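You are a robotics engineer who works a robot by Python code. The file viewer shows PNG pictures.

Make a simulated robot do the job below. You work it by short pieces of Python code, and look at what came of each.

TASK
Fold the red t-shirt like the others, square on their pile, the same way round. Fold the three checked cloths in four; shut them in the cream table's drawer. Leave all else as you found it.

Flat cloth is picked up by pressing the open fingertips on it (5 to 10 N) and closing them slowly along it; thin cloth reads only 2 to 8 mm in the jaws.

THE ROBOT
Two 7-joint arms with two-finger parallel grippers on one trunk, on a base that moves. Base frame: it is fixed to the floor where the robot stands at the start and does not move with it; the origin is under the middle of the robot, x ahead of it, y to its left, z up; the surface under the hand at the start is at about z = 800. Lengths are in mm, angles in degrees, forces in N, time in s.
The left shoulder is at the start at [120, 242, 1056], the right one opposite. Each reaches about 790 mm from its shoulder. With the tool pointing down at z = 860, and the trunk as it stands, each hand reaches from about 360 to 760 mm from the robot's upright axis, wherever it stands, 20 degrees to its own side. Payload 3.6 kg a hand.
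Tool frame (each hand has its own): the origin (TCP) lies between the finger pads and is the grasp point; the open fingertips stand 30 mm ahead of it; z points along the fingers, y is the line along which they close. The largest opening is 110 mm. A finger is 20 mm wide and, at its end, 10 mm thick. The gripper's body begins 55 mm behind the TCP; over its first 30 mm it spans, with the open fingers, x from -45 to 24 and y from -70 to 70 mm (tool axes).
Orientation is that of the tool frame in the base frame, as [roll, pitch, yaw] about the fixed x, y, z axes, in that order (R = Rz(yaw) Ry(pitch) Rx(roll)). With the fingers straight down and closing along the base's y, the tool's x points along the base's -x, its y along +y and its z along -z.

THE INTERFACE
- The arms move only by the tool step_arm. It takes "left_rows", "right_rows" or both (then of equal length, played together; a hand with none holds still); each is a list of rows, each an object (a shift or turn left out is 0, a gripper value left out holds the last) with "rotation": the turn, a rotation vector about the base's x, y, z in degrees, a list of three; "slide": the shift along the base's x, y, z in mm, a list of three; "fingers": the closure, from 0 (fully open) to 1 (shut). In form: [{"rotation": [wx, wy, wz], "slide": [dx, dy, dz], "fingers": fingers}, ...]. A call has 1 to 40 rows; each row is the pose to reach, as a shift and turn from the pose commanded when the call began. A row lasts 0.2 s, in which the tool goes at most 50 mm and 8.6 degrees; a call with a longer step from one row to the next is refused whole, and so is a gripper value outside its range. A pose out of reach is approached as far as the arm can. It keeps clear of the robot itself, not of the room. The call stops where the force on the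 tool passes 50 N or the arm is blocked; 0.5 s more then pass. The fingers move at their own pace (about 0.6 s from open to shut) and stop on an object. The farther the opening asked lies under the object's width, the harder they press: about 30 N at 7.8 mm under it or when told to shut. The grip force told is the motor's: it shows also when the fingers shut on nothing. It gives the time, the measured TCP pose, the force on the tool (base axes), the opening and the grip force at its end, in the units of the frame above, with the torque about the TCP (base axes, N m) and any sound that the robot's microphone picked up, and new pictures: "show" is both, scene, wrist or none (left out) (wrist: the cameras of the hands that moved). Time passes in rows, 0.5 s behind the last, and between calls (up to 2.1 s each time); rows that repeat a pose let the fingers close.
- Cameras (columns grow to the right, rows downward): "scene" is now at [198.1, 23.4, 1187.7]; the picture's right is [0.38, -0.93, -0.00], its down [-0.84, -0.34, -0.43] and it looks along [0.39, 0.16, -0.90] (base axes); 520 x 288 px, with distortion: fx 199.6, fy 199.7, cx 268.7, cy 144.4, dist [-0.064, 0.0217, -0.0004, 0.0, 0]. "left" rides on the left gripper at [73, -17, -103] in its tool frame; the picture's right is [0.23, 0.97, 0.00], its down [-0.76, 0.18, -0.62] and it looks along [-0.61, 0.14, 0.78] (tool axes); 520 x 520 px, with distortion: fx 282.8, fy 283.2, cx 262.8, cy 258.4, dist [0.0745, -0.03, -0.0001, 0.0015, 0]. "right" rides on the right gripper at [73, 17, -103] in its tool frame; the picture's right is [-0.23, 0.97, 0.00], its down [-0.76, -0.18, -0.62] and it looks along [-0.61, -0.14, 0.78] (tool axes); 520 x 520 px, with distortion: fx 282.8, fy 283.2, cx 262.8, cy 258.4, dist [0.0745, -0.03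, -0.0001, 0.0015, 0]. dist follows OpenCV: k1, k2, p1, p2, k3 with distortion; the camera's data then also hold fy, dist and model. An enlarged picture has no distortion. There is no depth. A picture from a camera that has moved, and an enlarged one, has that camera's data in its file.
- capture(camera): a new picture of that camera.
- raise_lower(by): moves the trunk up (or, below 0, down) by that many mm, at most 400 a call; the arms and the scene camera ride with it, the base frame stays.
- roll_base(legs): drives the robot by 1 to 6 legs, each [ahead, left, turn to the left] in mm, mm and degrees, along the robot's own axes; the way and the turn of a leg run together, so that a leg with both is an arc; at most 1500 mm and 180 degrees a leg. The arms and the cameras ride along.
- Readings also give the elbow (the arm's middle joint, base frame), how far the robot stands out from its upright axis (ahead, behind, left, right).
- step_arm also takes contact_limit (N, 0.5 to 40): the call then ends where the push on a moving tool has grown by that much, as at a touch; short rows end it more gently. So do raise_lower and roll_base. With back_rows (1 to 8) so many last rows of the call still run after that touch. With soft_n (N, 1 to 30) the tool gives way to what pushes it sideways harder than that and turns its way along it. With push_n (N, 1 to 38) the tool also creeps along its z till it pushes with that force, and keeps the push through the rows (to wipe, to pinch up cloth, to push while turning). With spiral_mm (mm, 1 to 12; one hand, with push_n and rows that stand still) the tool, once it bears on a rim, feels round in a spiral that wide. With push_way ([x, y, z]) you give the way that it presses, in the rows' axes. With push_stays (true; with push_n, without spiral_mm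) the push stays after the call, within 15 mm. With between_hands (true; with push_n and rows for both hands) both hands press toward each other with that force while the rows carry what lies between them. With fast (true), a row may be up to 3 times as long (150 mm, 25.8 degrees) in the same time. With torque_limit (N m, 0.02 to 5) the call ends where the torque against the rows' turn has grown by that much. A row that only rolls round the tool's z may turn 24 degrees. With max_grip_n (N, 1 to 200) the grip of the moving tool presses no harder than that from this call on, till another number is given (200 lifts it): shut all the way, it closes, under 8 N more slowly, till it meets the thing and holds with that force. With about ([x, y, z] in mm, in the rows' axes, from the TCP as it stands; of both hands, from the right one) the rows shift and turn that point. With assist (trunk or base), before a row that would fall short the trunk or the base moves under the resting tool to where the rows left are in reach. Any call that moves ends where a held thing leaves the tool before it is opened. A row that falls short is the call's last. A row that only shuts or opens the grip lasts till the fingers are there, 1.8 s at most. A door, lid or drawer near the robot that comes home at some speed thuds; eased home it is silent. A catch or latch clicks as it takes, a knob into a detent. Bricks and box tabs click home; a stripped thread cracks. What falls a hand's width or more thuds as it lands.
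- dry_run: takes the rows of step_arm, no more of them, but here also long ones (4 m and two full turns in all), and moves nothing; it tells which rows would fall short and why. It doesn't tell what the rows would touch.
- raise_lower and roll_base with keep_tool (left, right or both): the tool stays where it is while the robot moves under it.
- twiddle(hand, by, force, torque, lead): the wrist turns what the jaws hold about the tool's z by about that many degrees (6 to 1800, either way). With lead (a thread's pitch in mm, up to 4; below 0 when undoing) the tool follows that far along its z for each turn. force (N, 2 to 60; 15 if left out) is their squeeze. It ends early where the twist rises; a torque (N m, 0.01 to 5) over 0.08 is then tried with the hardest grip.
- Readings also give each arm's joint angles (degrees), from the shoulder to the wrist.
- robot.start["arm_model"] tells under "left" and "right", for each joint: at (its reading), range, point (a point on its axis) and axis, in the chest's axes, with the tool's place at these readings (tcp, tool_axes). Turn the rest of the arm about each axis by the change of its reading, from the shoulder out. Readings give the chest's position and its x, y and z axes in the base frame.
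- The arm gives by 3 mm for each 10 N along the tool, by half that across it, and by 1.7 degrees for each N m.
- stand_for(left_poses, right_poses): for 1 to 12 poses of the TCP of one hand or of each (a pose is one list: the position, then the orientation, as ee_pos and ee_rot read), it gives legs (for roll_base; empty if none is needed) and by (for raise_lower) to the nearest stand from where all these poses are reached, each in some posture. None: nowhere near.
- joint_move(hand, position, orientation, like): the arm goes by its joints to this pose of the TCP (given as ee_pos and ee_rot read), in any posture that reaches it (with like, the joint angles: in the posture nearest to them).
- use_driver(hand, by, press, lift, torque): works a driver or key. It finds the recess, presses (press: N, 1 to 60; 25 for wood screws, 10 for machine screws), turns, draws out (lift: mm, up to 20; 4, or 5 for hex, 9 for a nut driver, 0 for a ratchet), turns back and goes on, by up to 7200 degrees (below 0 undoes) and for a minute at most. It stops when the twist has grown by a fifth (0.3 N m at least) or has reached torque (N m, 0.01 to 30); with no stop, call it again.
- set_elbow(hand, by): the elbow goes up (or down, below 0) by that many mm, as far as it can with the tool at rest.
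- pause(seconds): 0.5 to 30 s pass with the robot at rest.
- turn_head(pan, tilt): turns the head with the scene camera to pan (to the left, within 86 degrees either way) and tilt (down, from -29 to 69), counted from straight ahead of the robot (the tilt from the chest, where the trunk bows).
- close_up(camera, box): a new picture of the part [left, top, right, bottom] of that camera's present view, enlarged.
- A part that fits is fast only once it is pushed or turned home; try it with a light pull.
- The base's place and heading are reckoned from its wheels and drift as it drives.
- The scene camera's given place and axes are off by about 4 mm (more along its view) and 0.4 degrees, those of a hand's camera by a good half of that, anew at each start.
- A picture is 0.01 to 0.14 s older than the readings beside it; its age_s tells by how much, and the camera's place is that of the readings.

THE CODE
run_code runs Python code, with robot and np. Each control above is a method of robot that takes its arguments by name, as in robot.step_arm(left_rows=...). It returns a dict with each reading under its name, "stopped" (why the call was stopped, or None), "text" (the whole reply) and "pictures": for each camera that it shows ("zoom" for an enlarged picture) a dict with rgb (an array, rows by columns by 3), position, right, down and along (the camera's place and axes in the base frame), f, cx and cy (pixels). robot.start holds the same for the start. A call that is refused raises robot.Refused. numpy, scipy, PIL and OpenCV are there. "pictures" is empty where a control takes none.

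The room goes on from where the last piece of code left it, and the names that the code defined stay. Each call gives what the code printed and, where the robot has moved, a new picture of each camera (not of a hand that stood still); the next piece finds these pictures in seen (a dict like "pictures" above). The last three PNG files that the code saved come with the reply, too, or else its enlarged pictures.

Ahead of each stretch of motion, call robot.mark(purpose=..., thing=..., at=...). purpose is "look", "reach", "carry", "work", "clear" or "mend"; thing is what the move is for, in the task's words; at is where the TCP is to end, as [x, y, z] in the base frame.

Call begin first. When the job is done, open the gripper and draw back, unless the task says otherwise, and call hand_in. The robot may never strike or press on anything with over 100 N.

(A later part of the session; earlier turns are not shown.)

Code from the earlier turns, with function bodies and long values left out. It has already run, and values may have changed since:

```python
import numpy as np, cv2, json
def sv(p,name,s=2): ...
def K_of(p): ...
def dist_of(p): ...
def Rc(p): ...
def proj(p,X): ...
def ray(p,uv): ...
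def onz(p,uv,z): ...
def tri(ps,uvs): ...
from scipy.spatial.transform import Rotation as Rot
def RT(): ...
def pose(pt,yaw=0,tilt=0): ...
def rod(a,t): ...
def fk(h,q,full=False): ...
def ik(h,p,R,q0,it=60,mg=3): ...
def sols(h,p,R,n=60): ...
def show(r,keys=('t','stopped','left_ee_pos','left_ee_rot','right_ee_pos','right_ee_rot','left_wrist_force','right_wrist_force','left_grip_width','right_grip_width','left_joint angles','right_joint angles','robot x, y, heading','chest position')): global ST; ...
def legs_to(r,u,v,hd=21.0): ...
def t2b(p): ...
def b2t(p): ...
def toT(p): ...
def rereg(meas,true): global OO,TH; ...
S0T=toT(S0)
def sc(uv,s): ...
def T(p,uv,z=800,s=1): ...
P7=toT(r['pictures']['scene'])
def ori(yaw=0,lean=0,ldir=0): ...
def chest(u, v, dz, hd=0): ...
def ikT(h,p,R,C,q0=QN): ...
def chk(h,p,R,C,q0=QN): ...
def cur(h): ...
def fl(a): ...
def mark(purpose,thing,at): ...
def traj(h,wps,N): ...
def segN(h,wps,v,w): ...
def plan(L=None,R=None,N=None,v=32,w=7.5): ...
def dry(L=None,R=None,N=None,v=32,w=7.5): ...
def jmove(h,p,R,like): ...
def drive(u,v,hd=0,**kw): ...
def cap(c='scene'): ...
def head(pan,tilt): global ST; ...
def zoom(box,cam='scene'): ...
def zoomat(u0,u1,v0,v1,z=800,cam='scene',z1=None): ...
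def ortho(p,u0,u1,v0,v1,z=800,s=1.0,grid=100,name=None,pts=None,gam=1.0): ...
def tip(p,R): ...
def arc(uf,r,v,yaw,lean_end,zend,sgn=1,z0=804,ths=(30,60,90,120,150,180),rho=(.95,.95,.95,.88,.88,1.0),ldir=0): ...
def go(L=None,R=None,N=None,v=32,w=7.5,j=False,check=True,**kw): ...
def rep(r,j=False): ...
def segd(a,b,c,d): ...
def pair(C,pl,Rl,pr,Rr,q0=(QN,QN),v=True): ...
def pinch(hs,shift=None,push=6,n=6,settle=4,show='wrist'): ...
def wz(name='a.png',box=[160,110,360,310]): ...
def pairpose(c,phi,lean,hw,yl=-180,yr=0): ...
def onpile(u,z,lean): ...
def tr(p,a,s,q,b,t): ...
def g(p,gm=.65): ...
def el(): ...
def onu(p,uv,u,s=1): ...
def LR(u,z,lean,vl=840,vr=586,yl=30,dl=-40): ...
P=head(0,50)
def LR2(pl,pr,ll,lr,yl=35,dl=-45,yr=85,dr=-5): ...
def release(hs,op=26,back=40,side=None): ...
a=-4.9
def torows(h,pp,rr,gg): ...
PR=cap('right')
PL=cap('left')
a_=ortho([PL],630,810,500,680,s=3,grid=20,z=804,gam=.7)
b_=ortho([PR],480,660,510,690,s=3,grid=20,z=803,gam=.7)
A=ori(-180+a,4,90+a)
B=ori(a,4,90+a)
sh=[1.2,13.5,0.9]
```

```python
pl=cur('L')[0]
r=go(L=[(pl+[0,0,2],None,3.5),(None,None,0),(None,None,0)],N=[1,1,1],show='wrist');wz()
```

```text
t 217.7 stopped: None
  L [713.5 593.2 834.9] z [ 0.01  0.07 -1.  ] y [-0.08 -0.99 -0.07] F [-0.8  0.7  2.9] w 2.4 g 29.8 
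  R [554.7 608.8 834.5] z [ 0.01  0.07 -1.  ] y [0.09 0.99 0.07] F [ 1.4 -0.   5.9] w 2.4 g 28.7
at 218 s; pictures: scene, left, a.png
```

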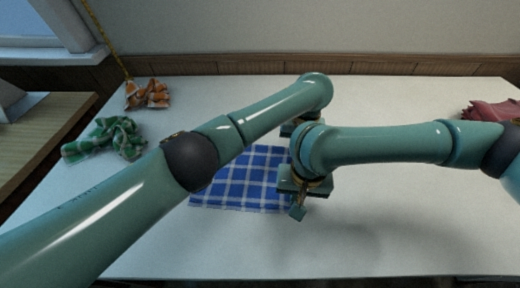

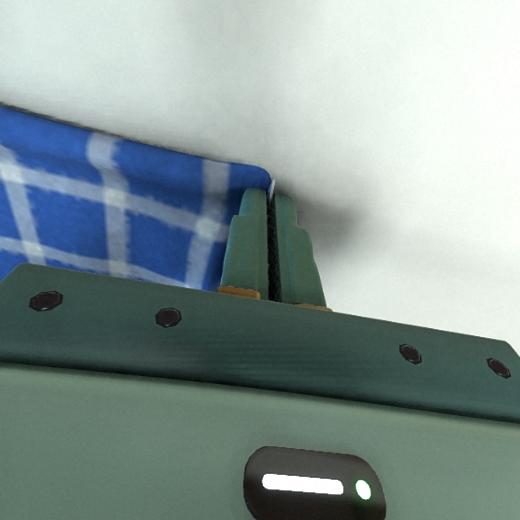

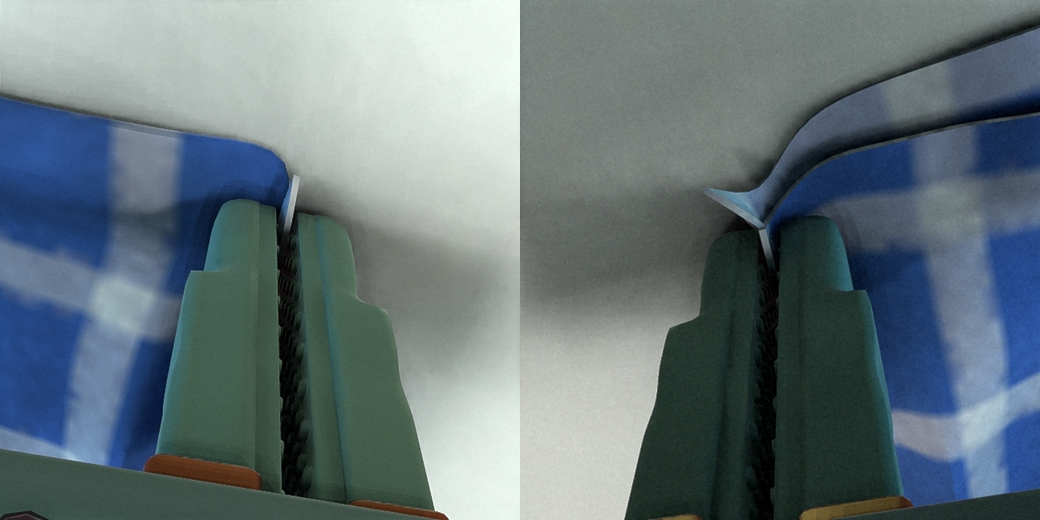

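```python
e=np.array([np.sin(np.radians(4.9)),np.cos(np.radians(4.9)),0]);up=np.array([0,0,1.])
tl=cur('L')[0]+30*cur('L')[1][:,2];tr_=cur('R')[0]+30*cur('R')[1][:,2]
def cross(s,h,ll,lr):
    A=ori(-180+a,ll,90+a);B=ori(a,lr,90+a);return (tip(tl+e*s+up*h,A),A),(tip(tr_+e*s+up*h,B),B)
K=[cross(25,55,2,6),cross(120,112,-5,12),cross(205,55,-15,16)]
mark('work','blue checked cloth: second fold',K[-1][0][0])
r=go(L=[k[0] for k in K],R=[k[1] for k in K],N=[4,6,6],show='both',j=True)
PR=cap('right');PL=cap('left')
a_=ortho([PL],640,820,760,940,s=3,grid=20,z=804,gam=.7);b_=ortho([PR],490,670,770,950,s=3,grid=20,z=803,gam=.7);sv(np.hstack([a_,b_]),'a.png',1)
```

```text
t 221.4 stopped: None
  L [733.3 807.3 886.1] z [-0.03 -0.26 -0.97] y [-0.08 -0.96  0.26] F [ 0.7  1.  -3. ] w 2.4 g 30.0 [  68   21  -44   80  110 -128  -97]
  R [572.4 808.2 885. ] z [ 0.02  0.27 -0.96] y [0.08 0.96 0.27] F [0.3 0.1 0. ] w 2.4 g 29.1 [ 87  -1 -87  91 102 -93 125]
  base [159. 673.] 0.1 chest [ 230.  672. 1137.]
at 221 s; pictures: scene, right, left, a.png
```

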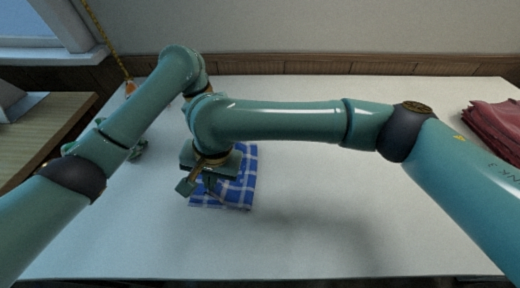

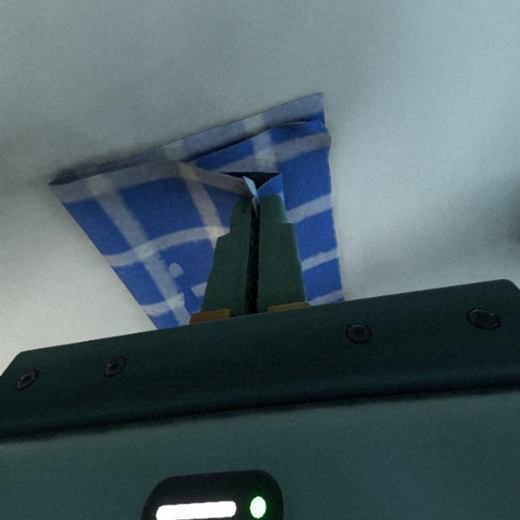

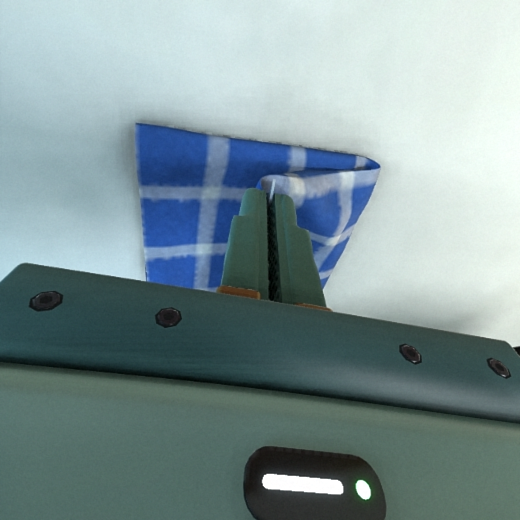

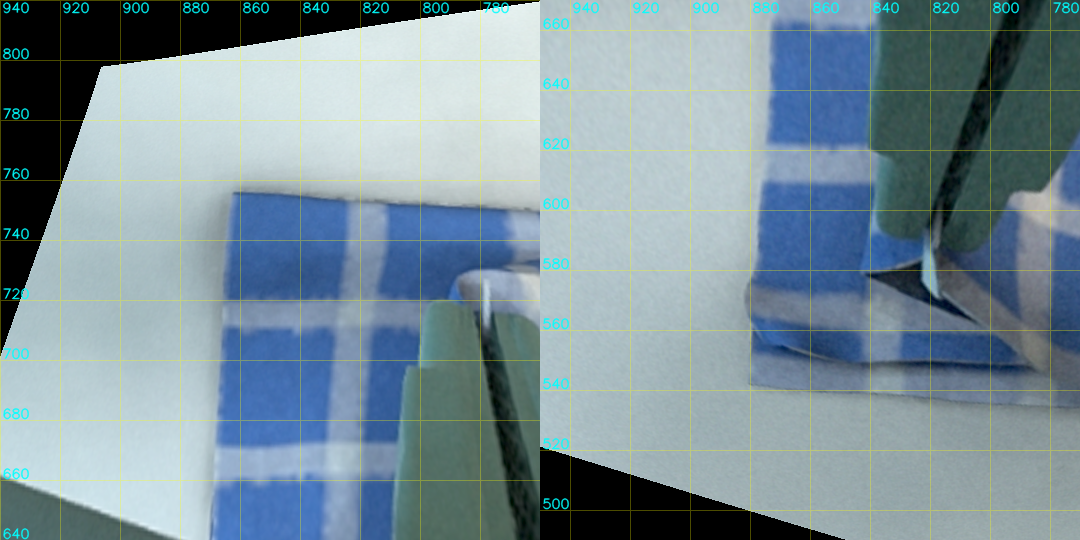

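```python
sv(g(zoom([170,110,340,280],'right')),'a.png',1.8)
```

```text
at 221 s; pictures: a.png
```

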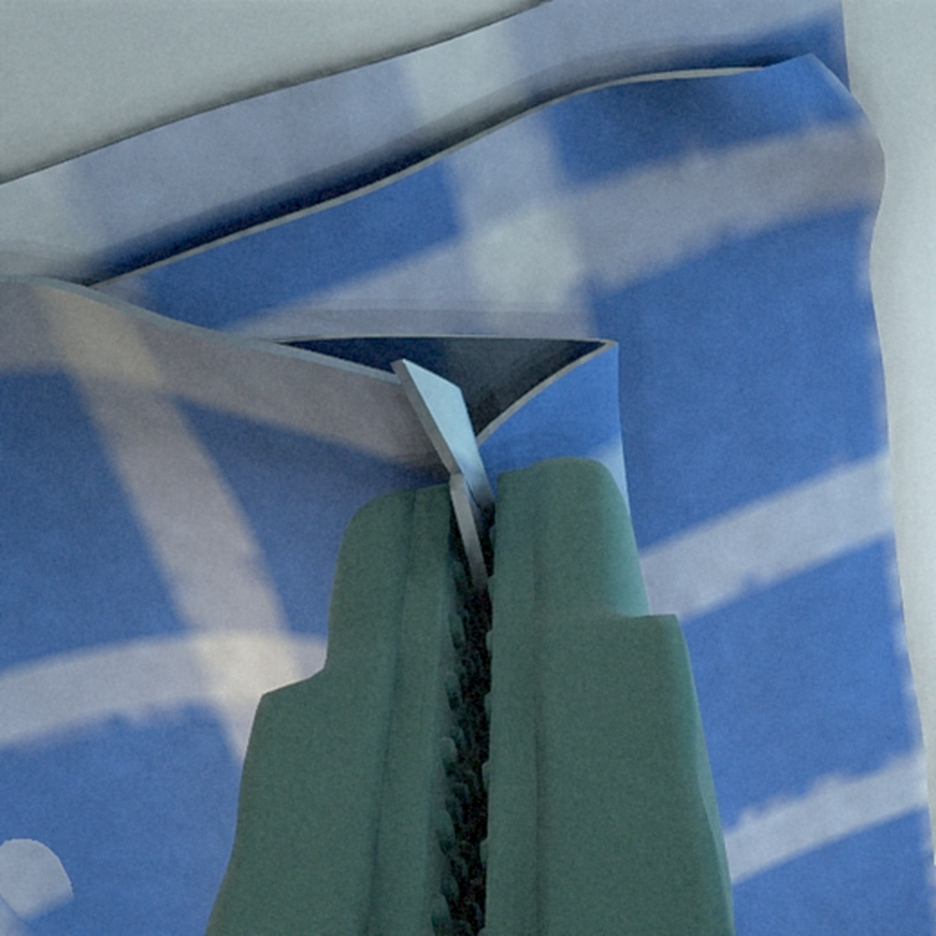

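```python
k=cross(246,11,-22,10)
r=go(L=[k[0]],R=[k[1]],N=[4])
mark('clear','blue checked cloth',[720,800,920])
pl,Rl=cur('L');pr,Rr=cur('R')
r=go(L=[(pl+e*6+up*4,None,26),(pl+e*16+up*45,None,30),([720,790,925],ori(-180,-8,90),44)],R=[(pr+e*12+up*3,None,26),(pr+e*16+up*45,None,30),([560,790,925],ori(0,10,90),44)],N=[3,3,3],show='both',j=True)
PR=cap('right');PL=cap('left')
a_=ortho([PL],500,800,680,920,s=2.5,grid=20,z=808,gam=.7);b_=ortho([PR],500,800,680,920,s=2.5,grid=20,z=808,gam=.7);sv(np.hstack([a_,b_]),'a.png',1)
```

```text
t 222.7 stopped: None
  L [735.2 851.2 845.1] z [-0.03 -0.38 -0.93] y [-0.08 -0.92  0.38] F [-0.1  0.3  0.5] w 2.4 g 29.7 
  R [574.3 850.1 846.3] z [ 0.02  0.18 -0.98] y [0.08 0.98 0.18] F [0.2 0.1 0.4] w 2.4 g 29.2 
t 224.9 stopped: None
  L [720.5 790.4 923.6] z [-0.   -0.13 -0.99] y [ 0.   -0.99  0.13] F [-0.2  0.8 -3.1] w 44.4 g 0.0 [  76   21  -54   84  117 -134  -79]
  R [560.4 790.3 924.7] z [-0.    0.17 -0.99] y [0.   0.99 0.17] F [-0.4  0.3  0. ] w 43.6 g 0.2 [  94   -1  -87   94  114 -101  127]
  base [159. 673.] 0.1 chest [ 230.  672. 1138.]
at 225 s; pictures: scene, right, left, a.png
```

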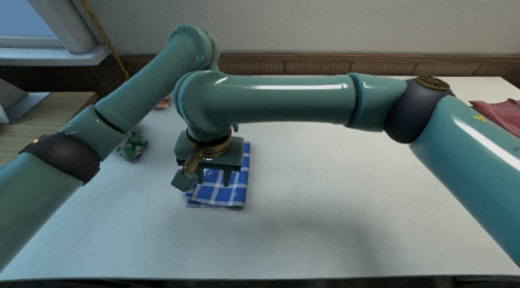

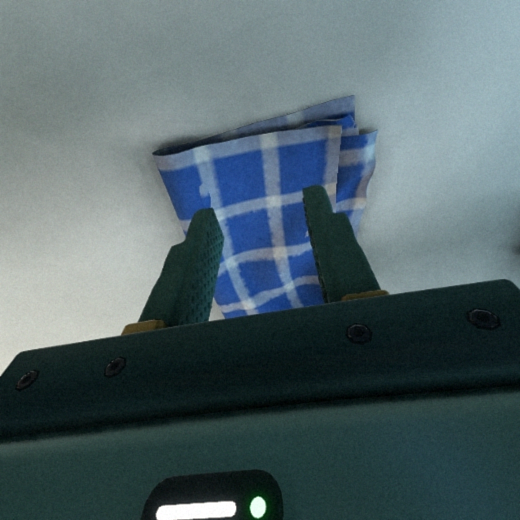

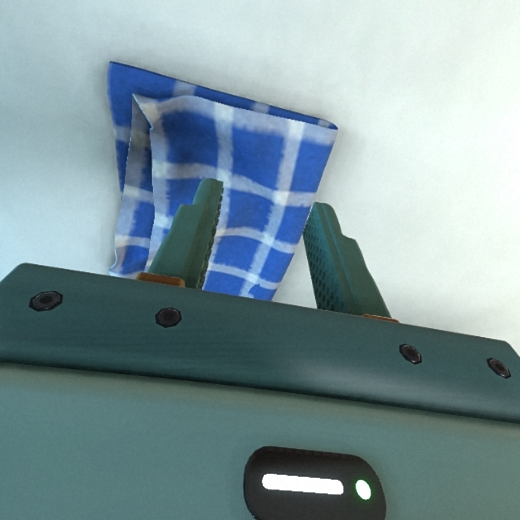

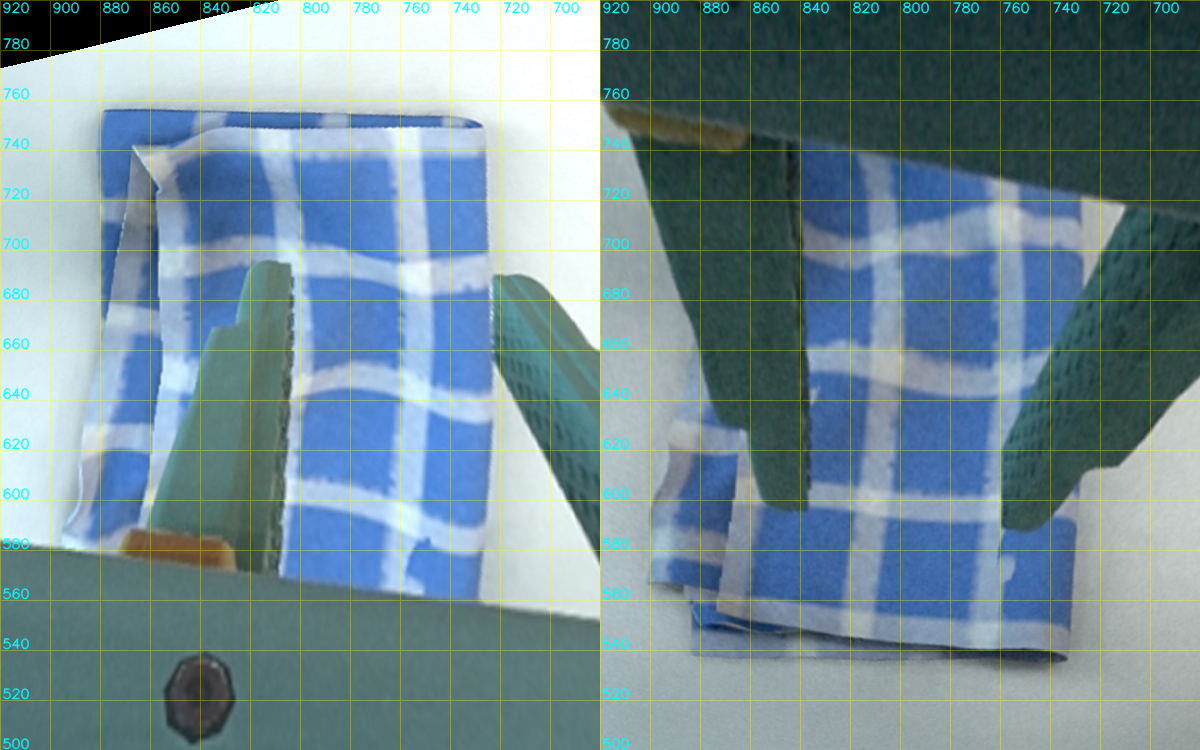

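```python
mark('reach','drawer handle',[300,-80,760])
r=go(L=[([640,900,960],ori(-135),40),([580,930,980],ori(-90),40)],R=[([540,600,960],ori(45),40),([520,450,970],ori(90,10,0),40)],N=[6,6],w=8.3,j=True)
Zblue=zoomat(520,780,700,920);sv(g(Zblue),'c.png',2)
P=head(-86,45);sv(g(P),'a.png',2)
ortho([P],-1200,600,-1200,700,s=.45,grid=200,name='b.png',z=0,gam=.5)
for a_,b_ in[((259,168),(449,166)),((308,168),(487,166))]:print(tr(S0T,a_,1,P7,b_,1))
```

```text
Traceback (most recent call last):
  File "code84", line 3, in <module>
    r=go(L=[([640,900,960],ori(-135),40),([580,930,980],ori(-90),40)],R=[([540,600,960],ori(45),40),([520,450,970],ori(90,10,0),40)],N=[6,6],w=8.3,j=True)
  File "code22", line 7, in go
    if not d.startswith('every row'): raise RuntimeError('not moved; '+d)
                                      ^^^^^^^^^^^^^^^^^^^^^^^^^^^^^^^^^^^
RuntimeError: not moved; right hand would fall short: row 13 (row 13: joint 4 at its end (1 is at the shoulder); short by 5.0 mm and 1.0 degrees; the last pose is in reach with the trunk moved by 50.0 mm; with assist the robot looks for a place from which the rows are in reach)
at 225 s; pictures: scene
```

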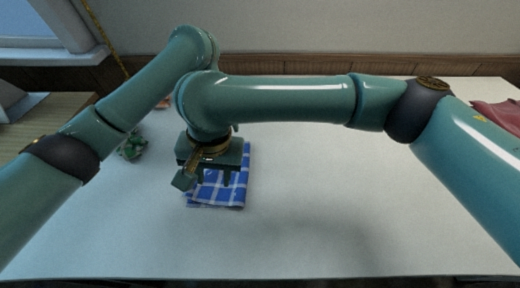

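```python
r=go(L=[([680,880,950],ori(-180),40),([620,930,960],ori(-180),40)],R=[([580,620,950],ori(45,15,20),40),([630,470,950],ori(90,35,0),40)],N=[6,6],w=8.3,j=True)
Zblue=zoomat(520,780,700,920);sv(g(Zblue),'c.png',2)
P=head(-86,45);sv(g(P),'a.png',2)
ortho([P],-1200,600,-1200,700,s=.45,grid=200,name='b.png',z=0,gam=.5)
for a_,b_ in[((259,168),(449,166)),((308,168),(487,166))]:print(tr(S0T,a_,1,P7,b_,1))
```

```text
t 227.9 stopped: None
  L [618.8 930.2 960.1] z [ 0.01 -0.01 -1.  ] y [-0.   -1.    0.01] F [ 0.8  1.1 -2.9] w 39.6 g 0.0 [  78   53  -58  116  135 -137  -71]
  R [630.1 469.9 949.7] z [ 0.57 -0.   -0.82] y [-0.82 -0.01 -0.57] F [ 0.1  0.5 -0.1] w 40.0 g 0.1 [  81   55  -74  137   83 -111   23]
  base [159. 673.] 0.1 chest [ 230.  672. 1137.]
(array([352. , -22. , 719.3]), np.float64(2.7))
(array([ 352.2, -142.1,  723.2]), np.float64(1.9))
at 230 s; pictures: scene, right, left, c.png, a.png, b.png
```

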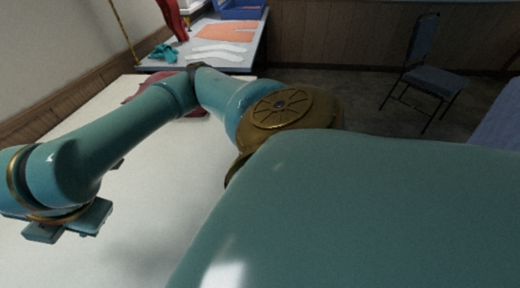

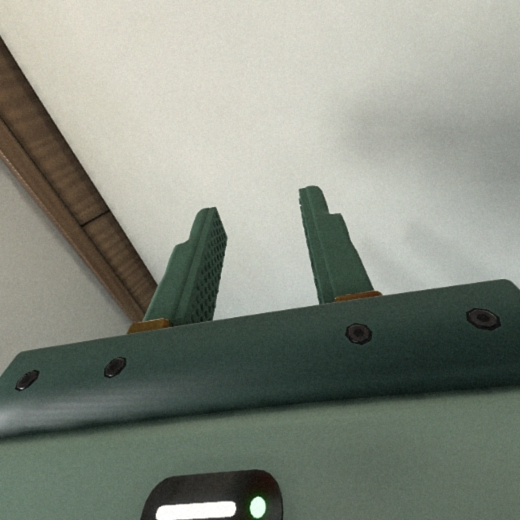

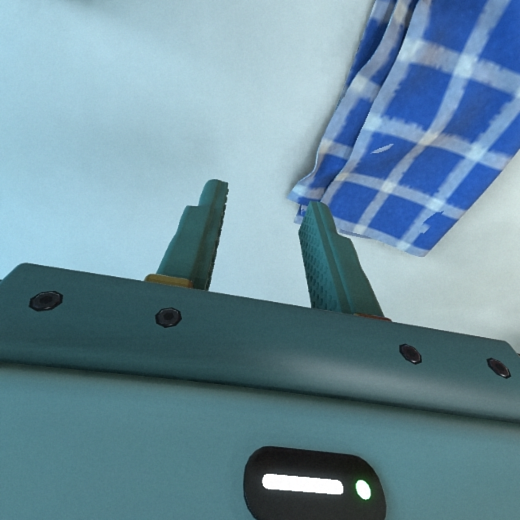

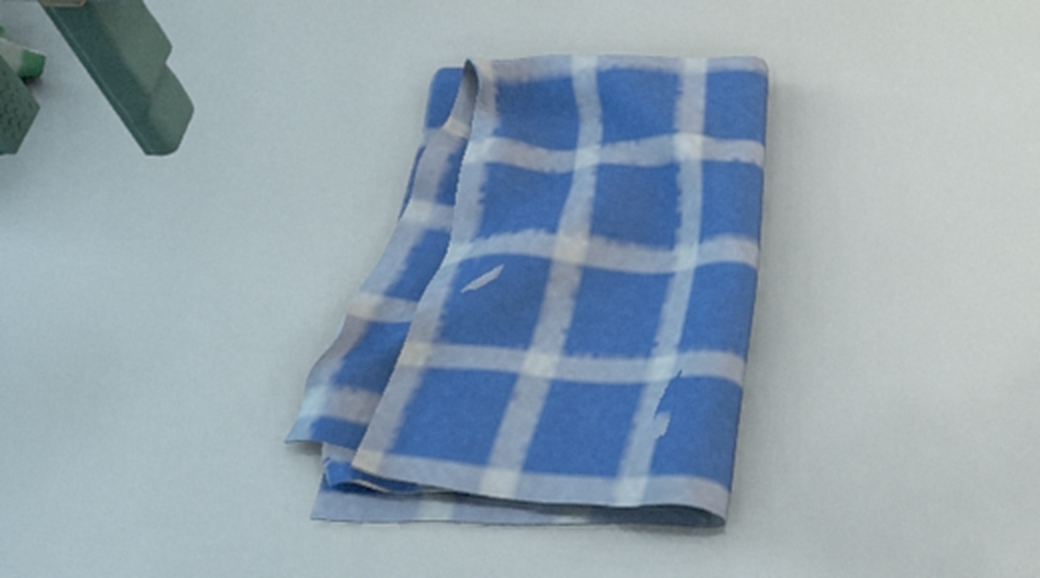

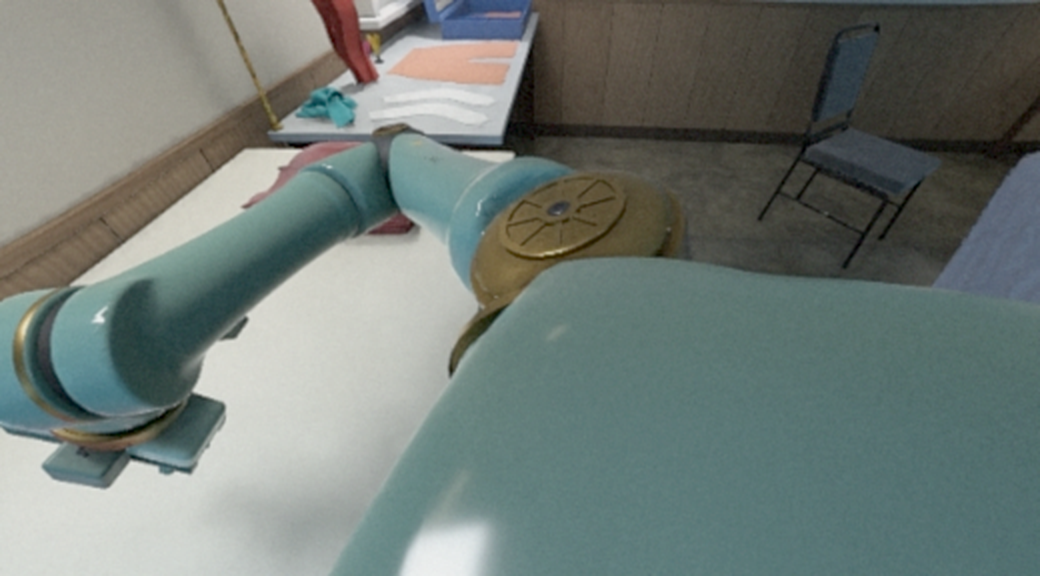

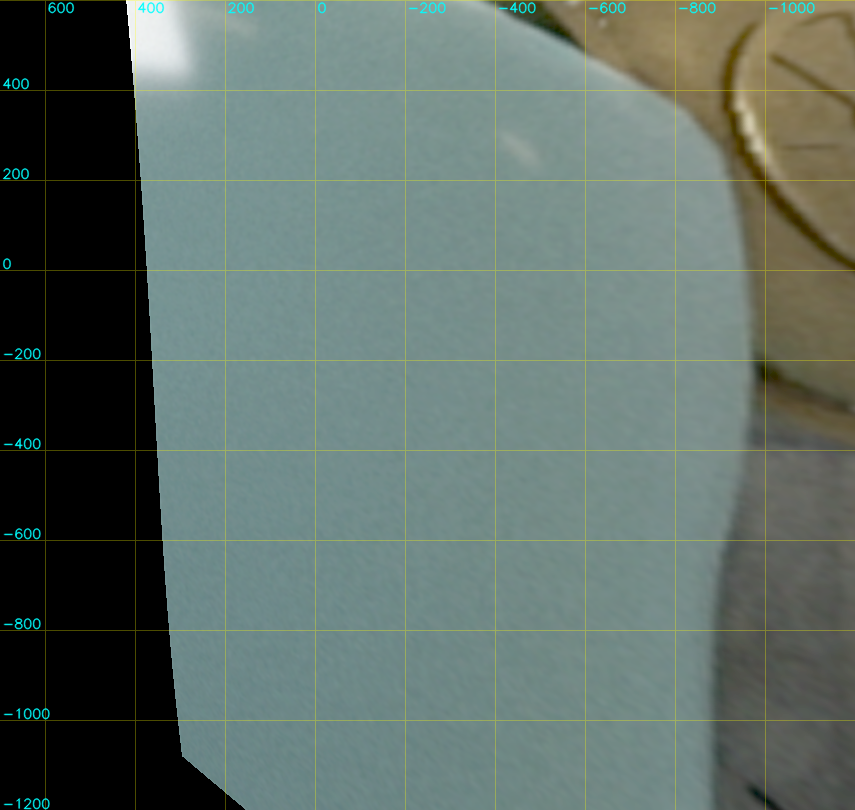

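```python
print('chair',T(P,[[760,218],[845,265]],0,2))
for z in(0,300,500,750):print(z,T(P,[[935,290],[1022,156],[1039,300]],z,2).tolist())
sv(g(zoom([400,40,520,160])),'a.png',2)
```

```text
chair [[ -860. -1369.     0.]
 [-1170.  -989.     0.]]
0 [[-1531.0, -837.0, 0.0], [-3096.0, -2354.0, 0.0], [-1975.0, -804.0, 0.0]]
300 [[-1113.0, -505.0, 300.0], [-2315.0, -1670.0, 300.0], [-1455.0, -480.0, 300.0]]
500 [[-835.0, -284.0, 500.0], [-1795.0, -1214.0, 500.0], [-1107.0, -264.0, 500.0]]
750 [[-487.0, -8.0, 750.0], [-1144.0, -644.0, 750.0], [-674.0, 6.0, 750.0]]
at 230 s; pictures: a.png
```

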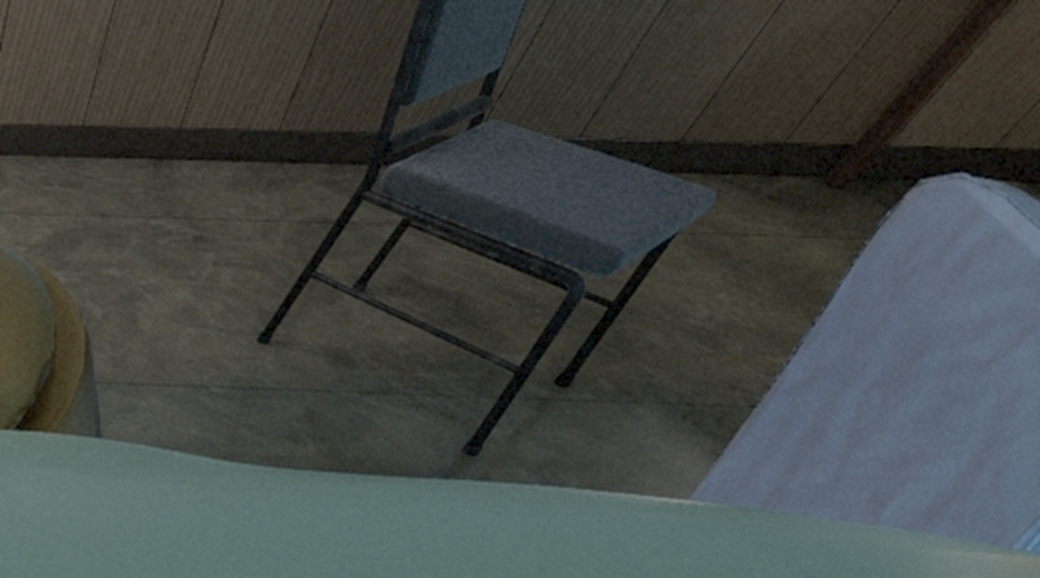

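```python
drive(-190,120)
P=head(-15,52);sv(g(P),'a.png',2.5)
Z=zoomat(340,400,-400,230,z=660,z1=800);sv(g(Z),'b.png',2.5)
PR=cap('right')
```

```text
t 234.4 stopped: None
  L [275.2 368.3 959.8] z [ 0.01 -0.01 -1.  ] y [-0.01 -1.    0.01] F [ 0.8  0.9 -2.9] w 39.6 g 0.1 [  78   53  -58  115  135 -137  -71]
  R [285.2 -91.8 949.4] z [ 0.57 -0.01 -0.82] y [-0.82 -0.   -0.57] F [-0.1  0.7 -0.1] w 40.0 g 0.1 [  81   55  -74  137   83 -111   24]
  base [-184.  110.] 0.2 chest [-115.  112. 1137.]
at 236 s; pictures: scene, right, left, a.png, b.png
```

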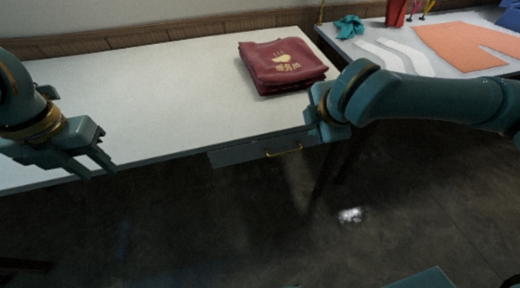

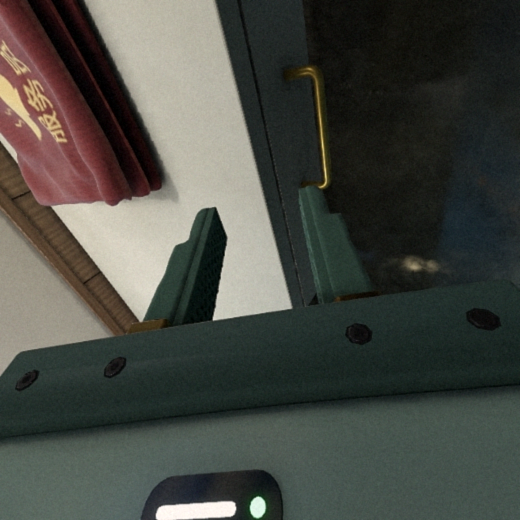

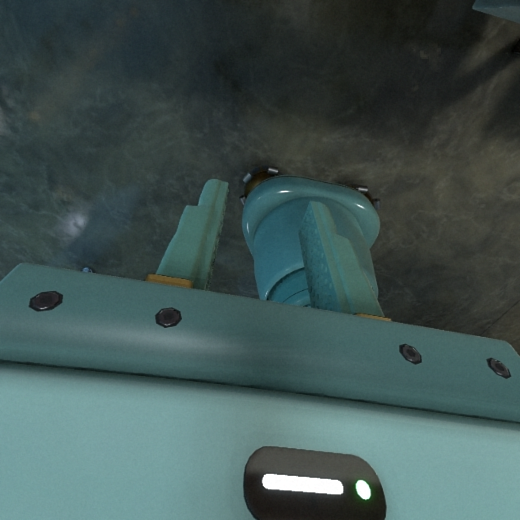

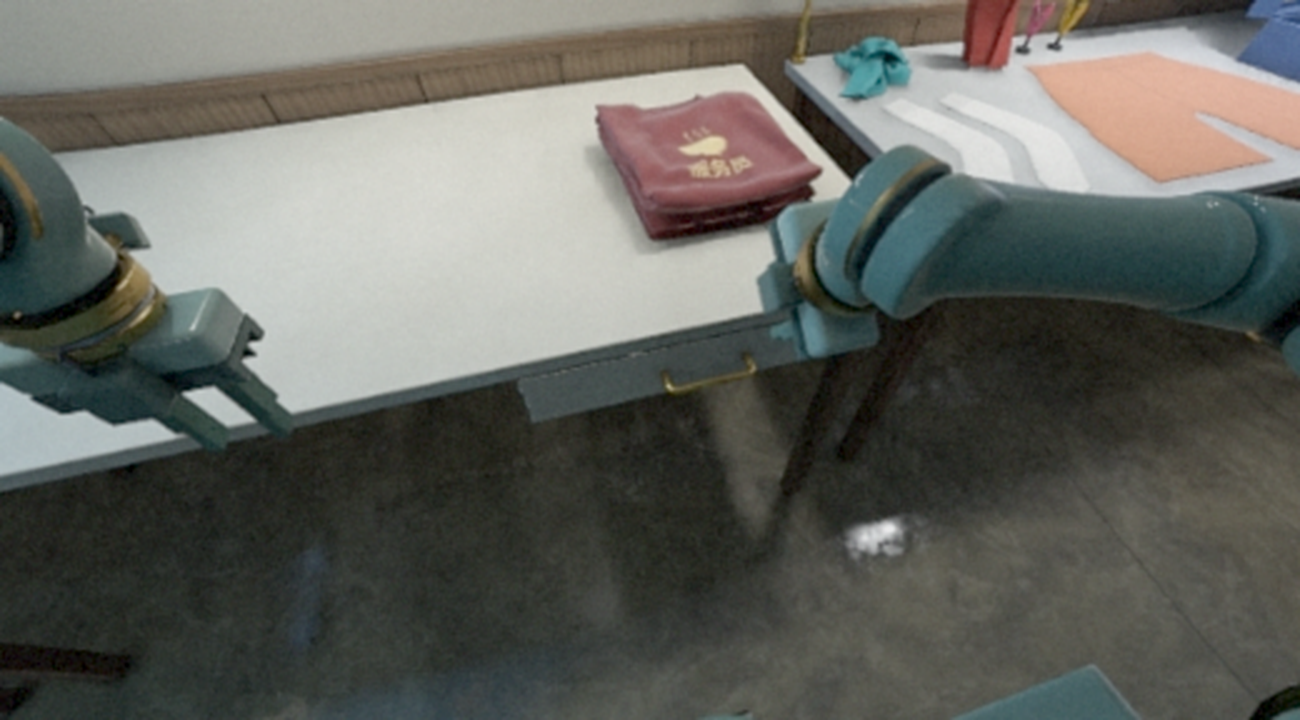

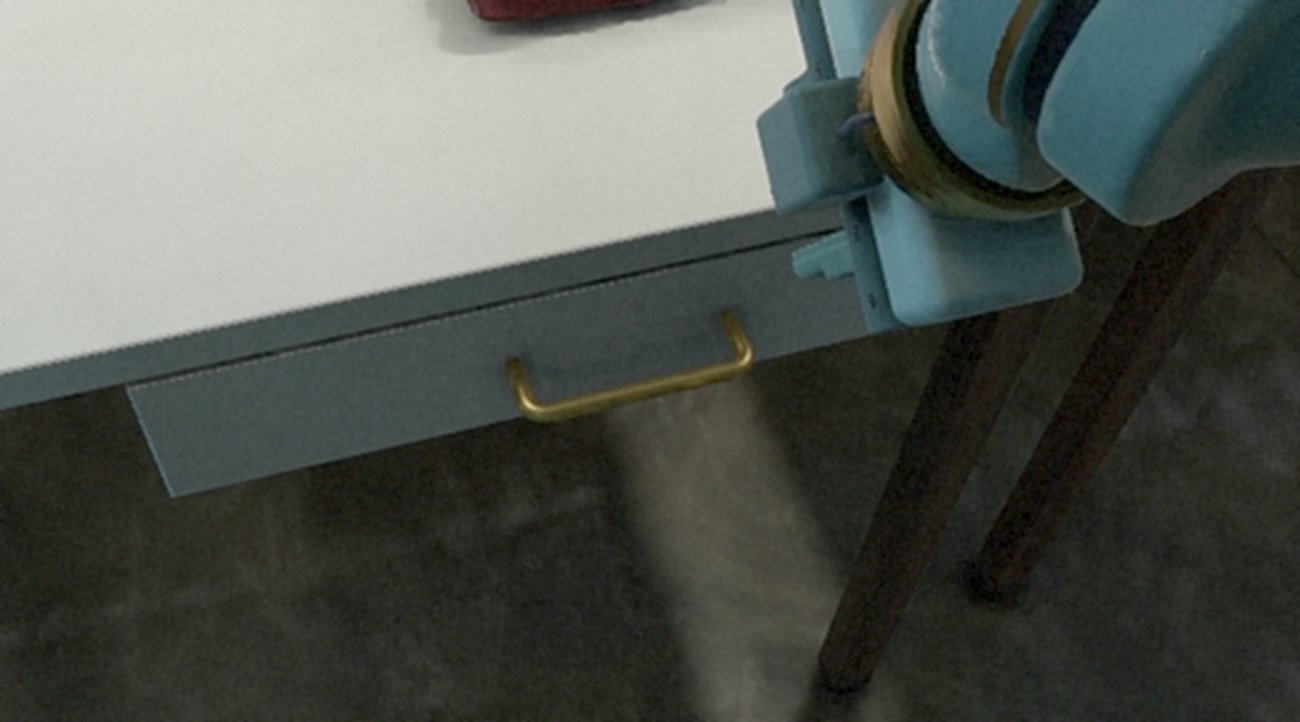

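```python
PRa=PR
print('edge',T(PR,[[216,2],[291,306]],800),T(P,[[0,478],[500,370],[760,313]],800,2.5))
print('handle',tr(Z,[744,368],2.5,PR,[317,71],1),tr(Z,[530,413],2.5,PR,[327,185],1))
print('base of posts',tr(Z,[728,317],2.5,PR,[290,73],1))
RH=ori(90,62,0)
r=go(R=[([265,-82,850],ori(90,50,0),44),(tip([300,-78,752],RH),RH,44)],N=[4,4],show='both',j=True);el()
PR=cap('right');sv(g(PR),'a.png',2)
```

```text
edge [[ 408. -187.  800.]
 [ 408.  165.  800.]] [[ 383.  733.  800.]
 [ 393.  202.  800.]
 [ 401. -137.  800.]]
handle (array([ 366.1, -121.6,  721.5]), np.float64(3.8)) (array([364.4,  -3.2, 724.9]), np.float64(3.2))
base of posts (array([ 396.2, -124.1,  725.5]), np.float64(1.9))
t 238.2 stopped: None
  L [275.1 368.2 960.1] z [ 0.01 -0.01 -1.  ] y [-0.01 -1.    0.01] F [ 0.7  1.  -3. ] w 39.6 g 0.0 [  78   53  -58  115  135 -137  -71]
  R [273.3 -77.7 766. ] z [ 0.89  0.   -0.46] y [-0.46 -0.   -0.89] F [-0.1  0.3  0. ] w 44.0 g 0.0 [ 51  48 -95 121   0 -90  37]
  base [-184.  110.] 0.2 chest [-115.  112. 1137.]
elbows [ 102.  586. 1065.] [  50. -343.  957.]
at 238 s; pictures: scene, right, a.png
```

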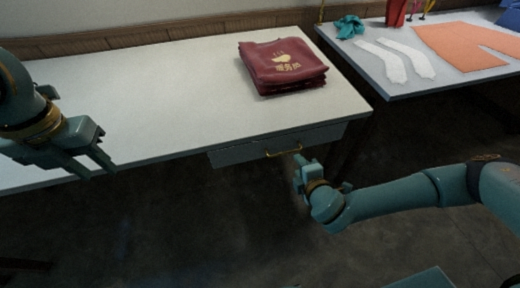

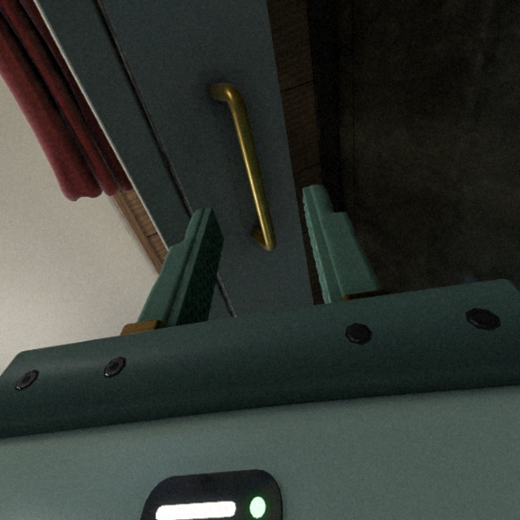

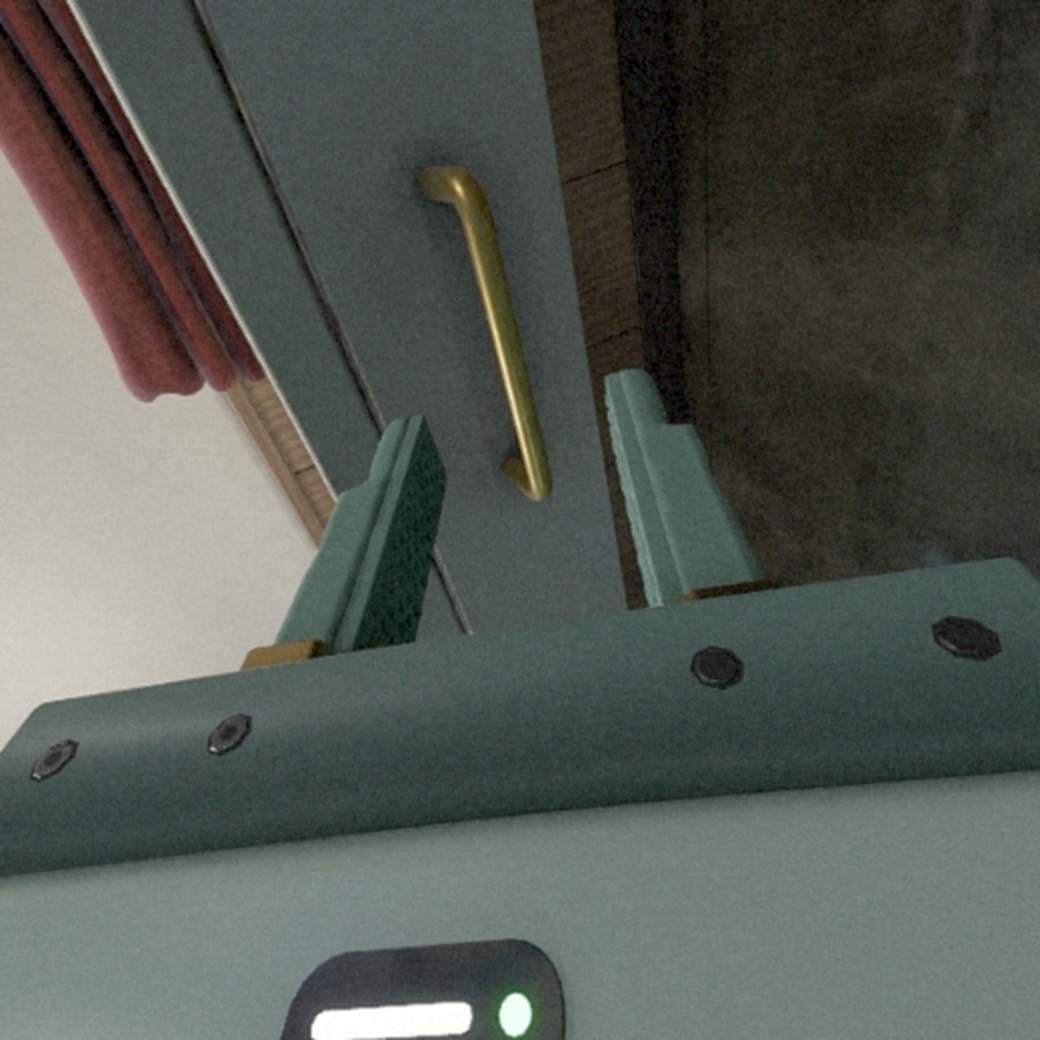

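```python
def line_tri(p,a,s,q,b,t):
    """3D line from two image lines"""
    def pl(p,a,s):
        d=ray(p,sc(a,s));n=np.cross(d[0],d[1]);n/=np.linalg.norm(n);return n,n@p['position']
    n1,c1=pl(p,a,s);n2,c2=pl(q,b,t);dr=np.cross(n1,n2);dr/=np.linalg.norm(dr)
    return np.linalg.solve(np.array([n1,n2,[0,1,0]]),[c1,c2,-65]).round(1),dr.round(4)
print('bar',line_tri(PRa,[[319.5,90],[326.5,170]],1,PR,[[481,240],[533,460]],2))
print('ends',tr(PRa,[315,70],1,PR,[465,185],2),tr(PRa,[326,186],1,PR,[539,492],2))
print('post',tr(PRa,[290,73],1,PR,[428,182],2))
print('table edge',line_tri(PRa,[[216,2],[291,306]],1,PR,[[72,2],[330,490]],2))
print('front lower edge',line_tri(PRa,[[303,10],[308,60]],1,PR,[[535,10],[620,570]],2))
sv(g(PRa),'a.png',2)
```

```text
bar (array([365.5, -65. , 728. ]), array([ 0.0203, -0.9994, -0.0287]))
ends (array([ 369.8, -123. ,  726.2]), np.float64(1.2)) (array([367.5,  -3.2, 729.2]), np.float64(0.8))
post (array([ 396.1, -124.3,  729.3]), np.float64(0.4))
table edge (array([401.4, -65. , 807.8]), array([ 0.0192, -0.9996, -0.0211]))
front lower edge (array([404.9, -65. , 674. ]), array([ 0.0135, -0.9997, -0.0201]))
at 238 s; pictures: a.png
```

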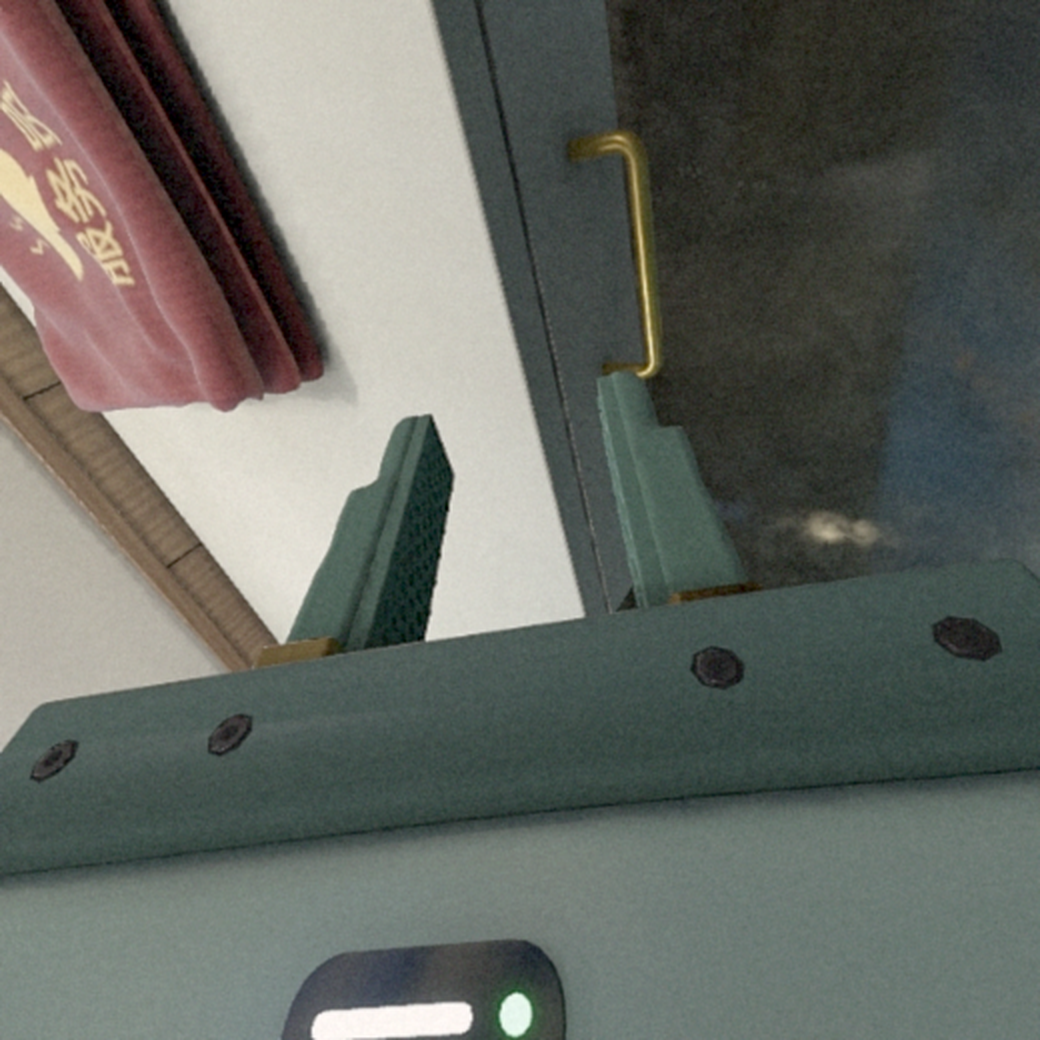

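```python
RH=ori(91,62,1);bar=np.array([367,-63,727.])
mark('reach','drawer handle',tip(bar+13*RH[:,2],RH))
r=go(R=[(tip(bar-25*RH[:,2],RH),RH,30),(tip(bar+13*RH[:,2],RH),RH,30)],N=[3,3],show='wrist')
if not r['stopped'] and np.linalg.norm(r['right_wrist_force'])<5:
    mark('work','drawer: pull open',[80,-68,735])
    r=go(R=[(None,None,0),(None,None,0)],N=[2,1],show='wrist')
    p=cur('R')[0];dd=np.array([-1,-0.019,0])
    r=go(R=[(p+dd*25,)],N=[4],contact_limit=30,show='both')
```

```text
t 239.9 stopped: None
  L [275.1 368.3 960. ] z [ 0.01 -0.01 -1.  ] y [-0.01 -1.    0.01] F [ 0.8  1.1 -3. ] w 39.6 g 0.1 
  R [352.1 -63.5 735. ] z [ 0.88  0.01 -0.47] y [-0.47 -0.01 -0.88] F [-0.3  0.2 -0.4] w 30.0 g 0.0 
t 241.0 stopped: None
  L [275.2 368.3 960.1] z [ 0.01 -0.01 -1.  ] y [-0.01 -1.    0.01] F [ 0.7  1.  -3. ] w 39.6 g 0.1 
  R [350.5 -63.1 733. ] z [ 0.88  0.01 -0.48] y [-0.48 -0.   -0.88] F [-3.   1.3  0.1] w 9.6 g 30.2 
t 242.4 stopped: None
  L [275.9 368.5 959.6] z [ 0.   -0.01 -1.  ] y [-0.01 -1.    0.01] F [ 0.9  1.1 -3.1] w 39.6 g 0.0 
  R [329.  -63.8 733.3] z [ 0.88  0.01 -0.48] y [-0.48 -0.   -0.88] F [ 4.2  2.6 -2.5] w 9.6 g 29.8
at 242 s; pictures: scene, right
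```

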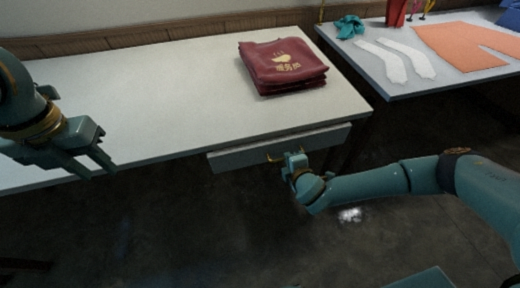

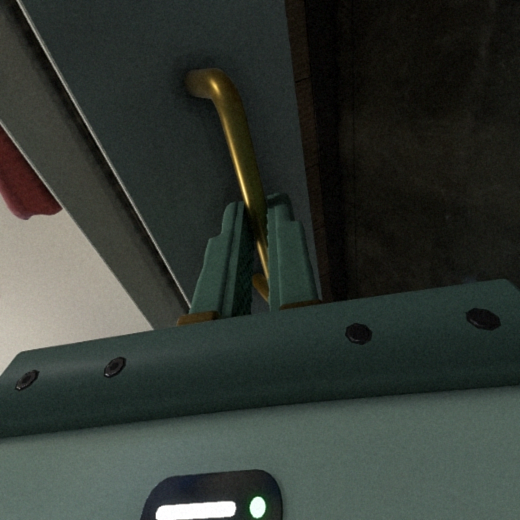

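```python
p=cur('R')[0]
dry(R=[(p+dd*280,)],N=[20])
r=go(R=[(p+dd*20,),(p+dd*170,),(p+dd*190,)],N=[2,8,2],soft_n=6,show='both',j=True);el()
Z=zoomat(150,420,-380,240,z=670,z1=800);sv(g(Z),'b.png',2.5)
```

```text
dry: every row is in reach
t 245.3 stopped: None
  L [275.9 368.  959.8] z [ 0.   -0.01 -1.  ] y [-0.01 -1.    0.01] F [ 0.8  1.  -2.7] w 39.6 g 0.1 [  78   52  -58  115  135 -137  -71]
  R [138.5 -67.9 733. ] z [ 0.88  0.01 -0.47] y [-0.47  0.   -0.88] F [ 2.4 -1.4 -6.2] w 9.6 g 29.7 [  30   48  -97  126  -16 -103   45]
  base [-184.  110.] 0.2 chest [-114.  111. 1137.]
elbows [ 102.  586. 1065.] [ -26. -344.  916.]
at 245 s; pictures: scene, right, b.png
```

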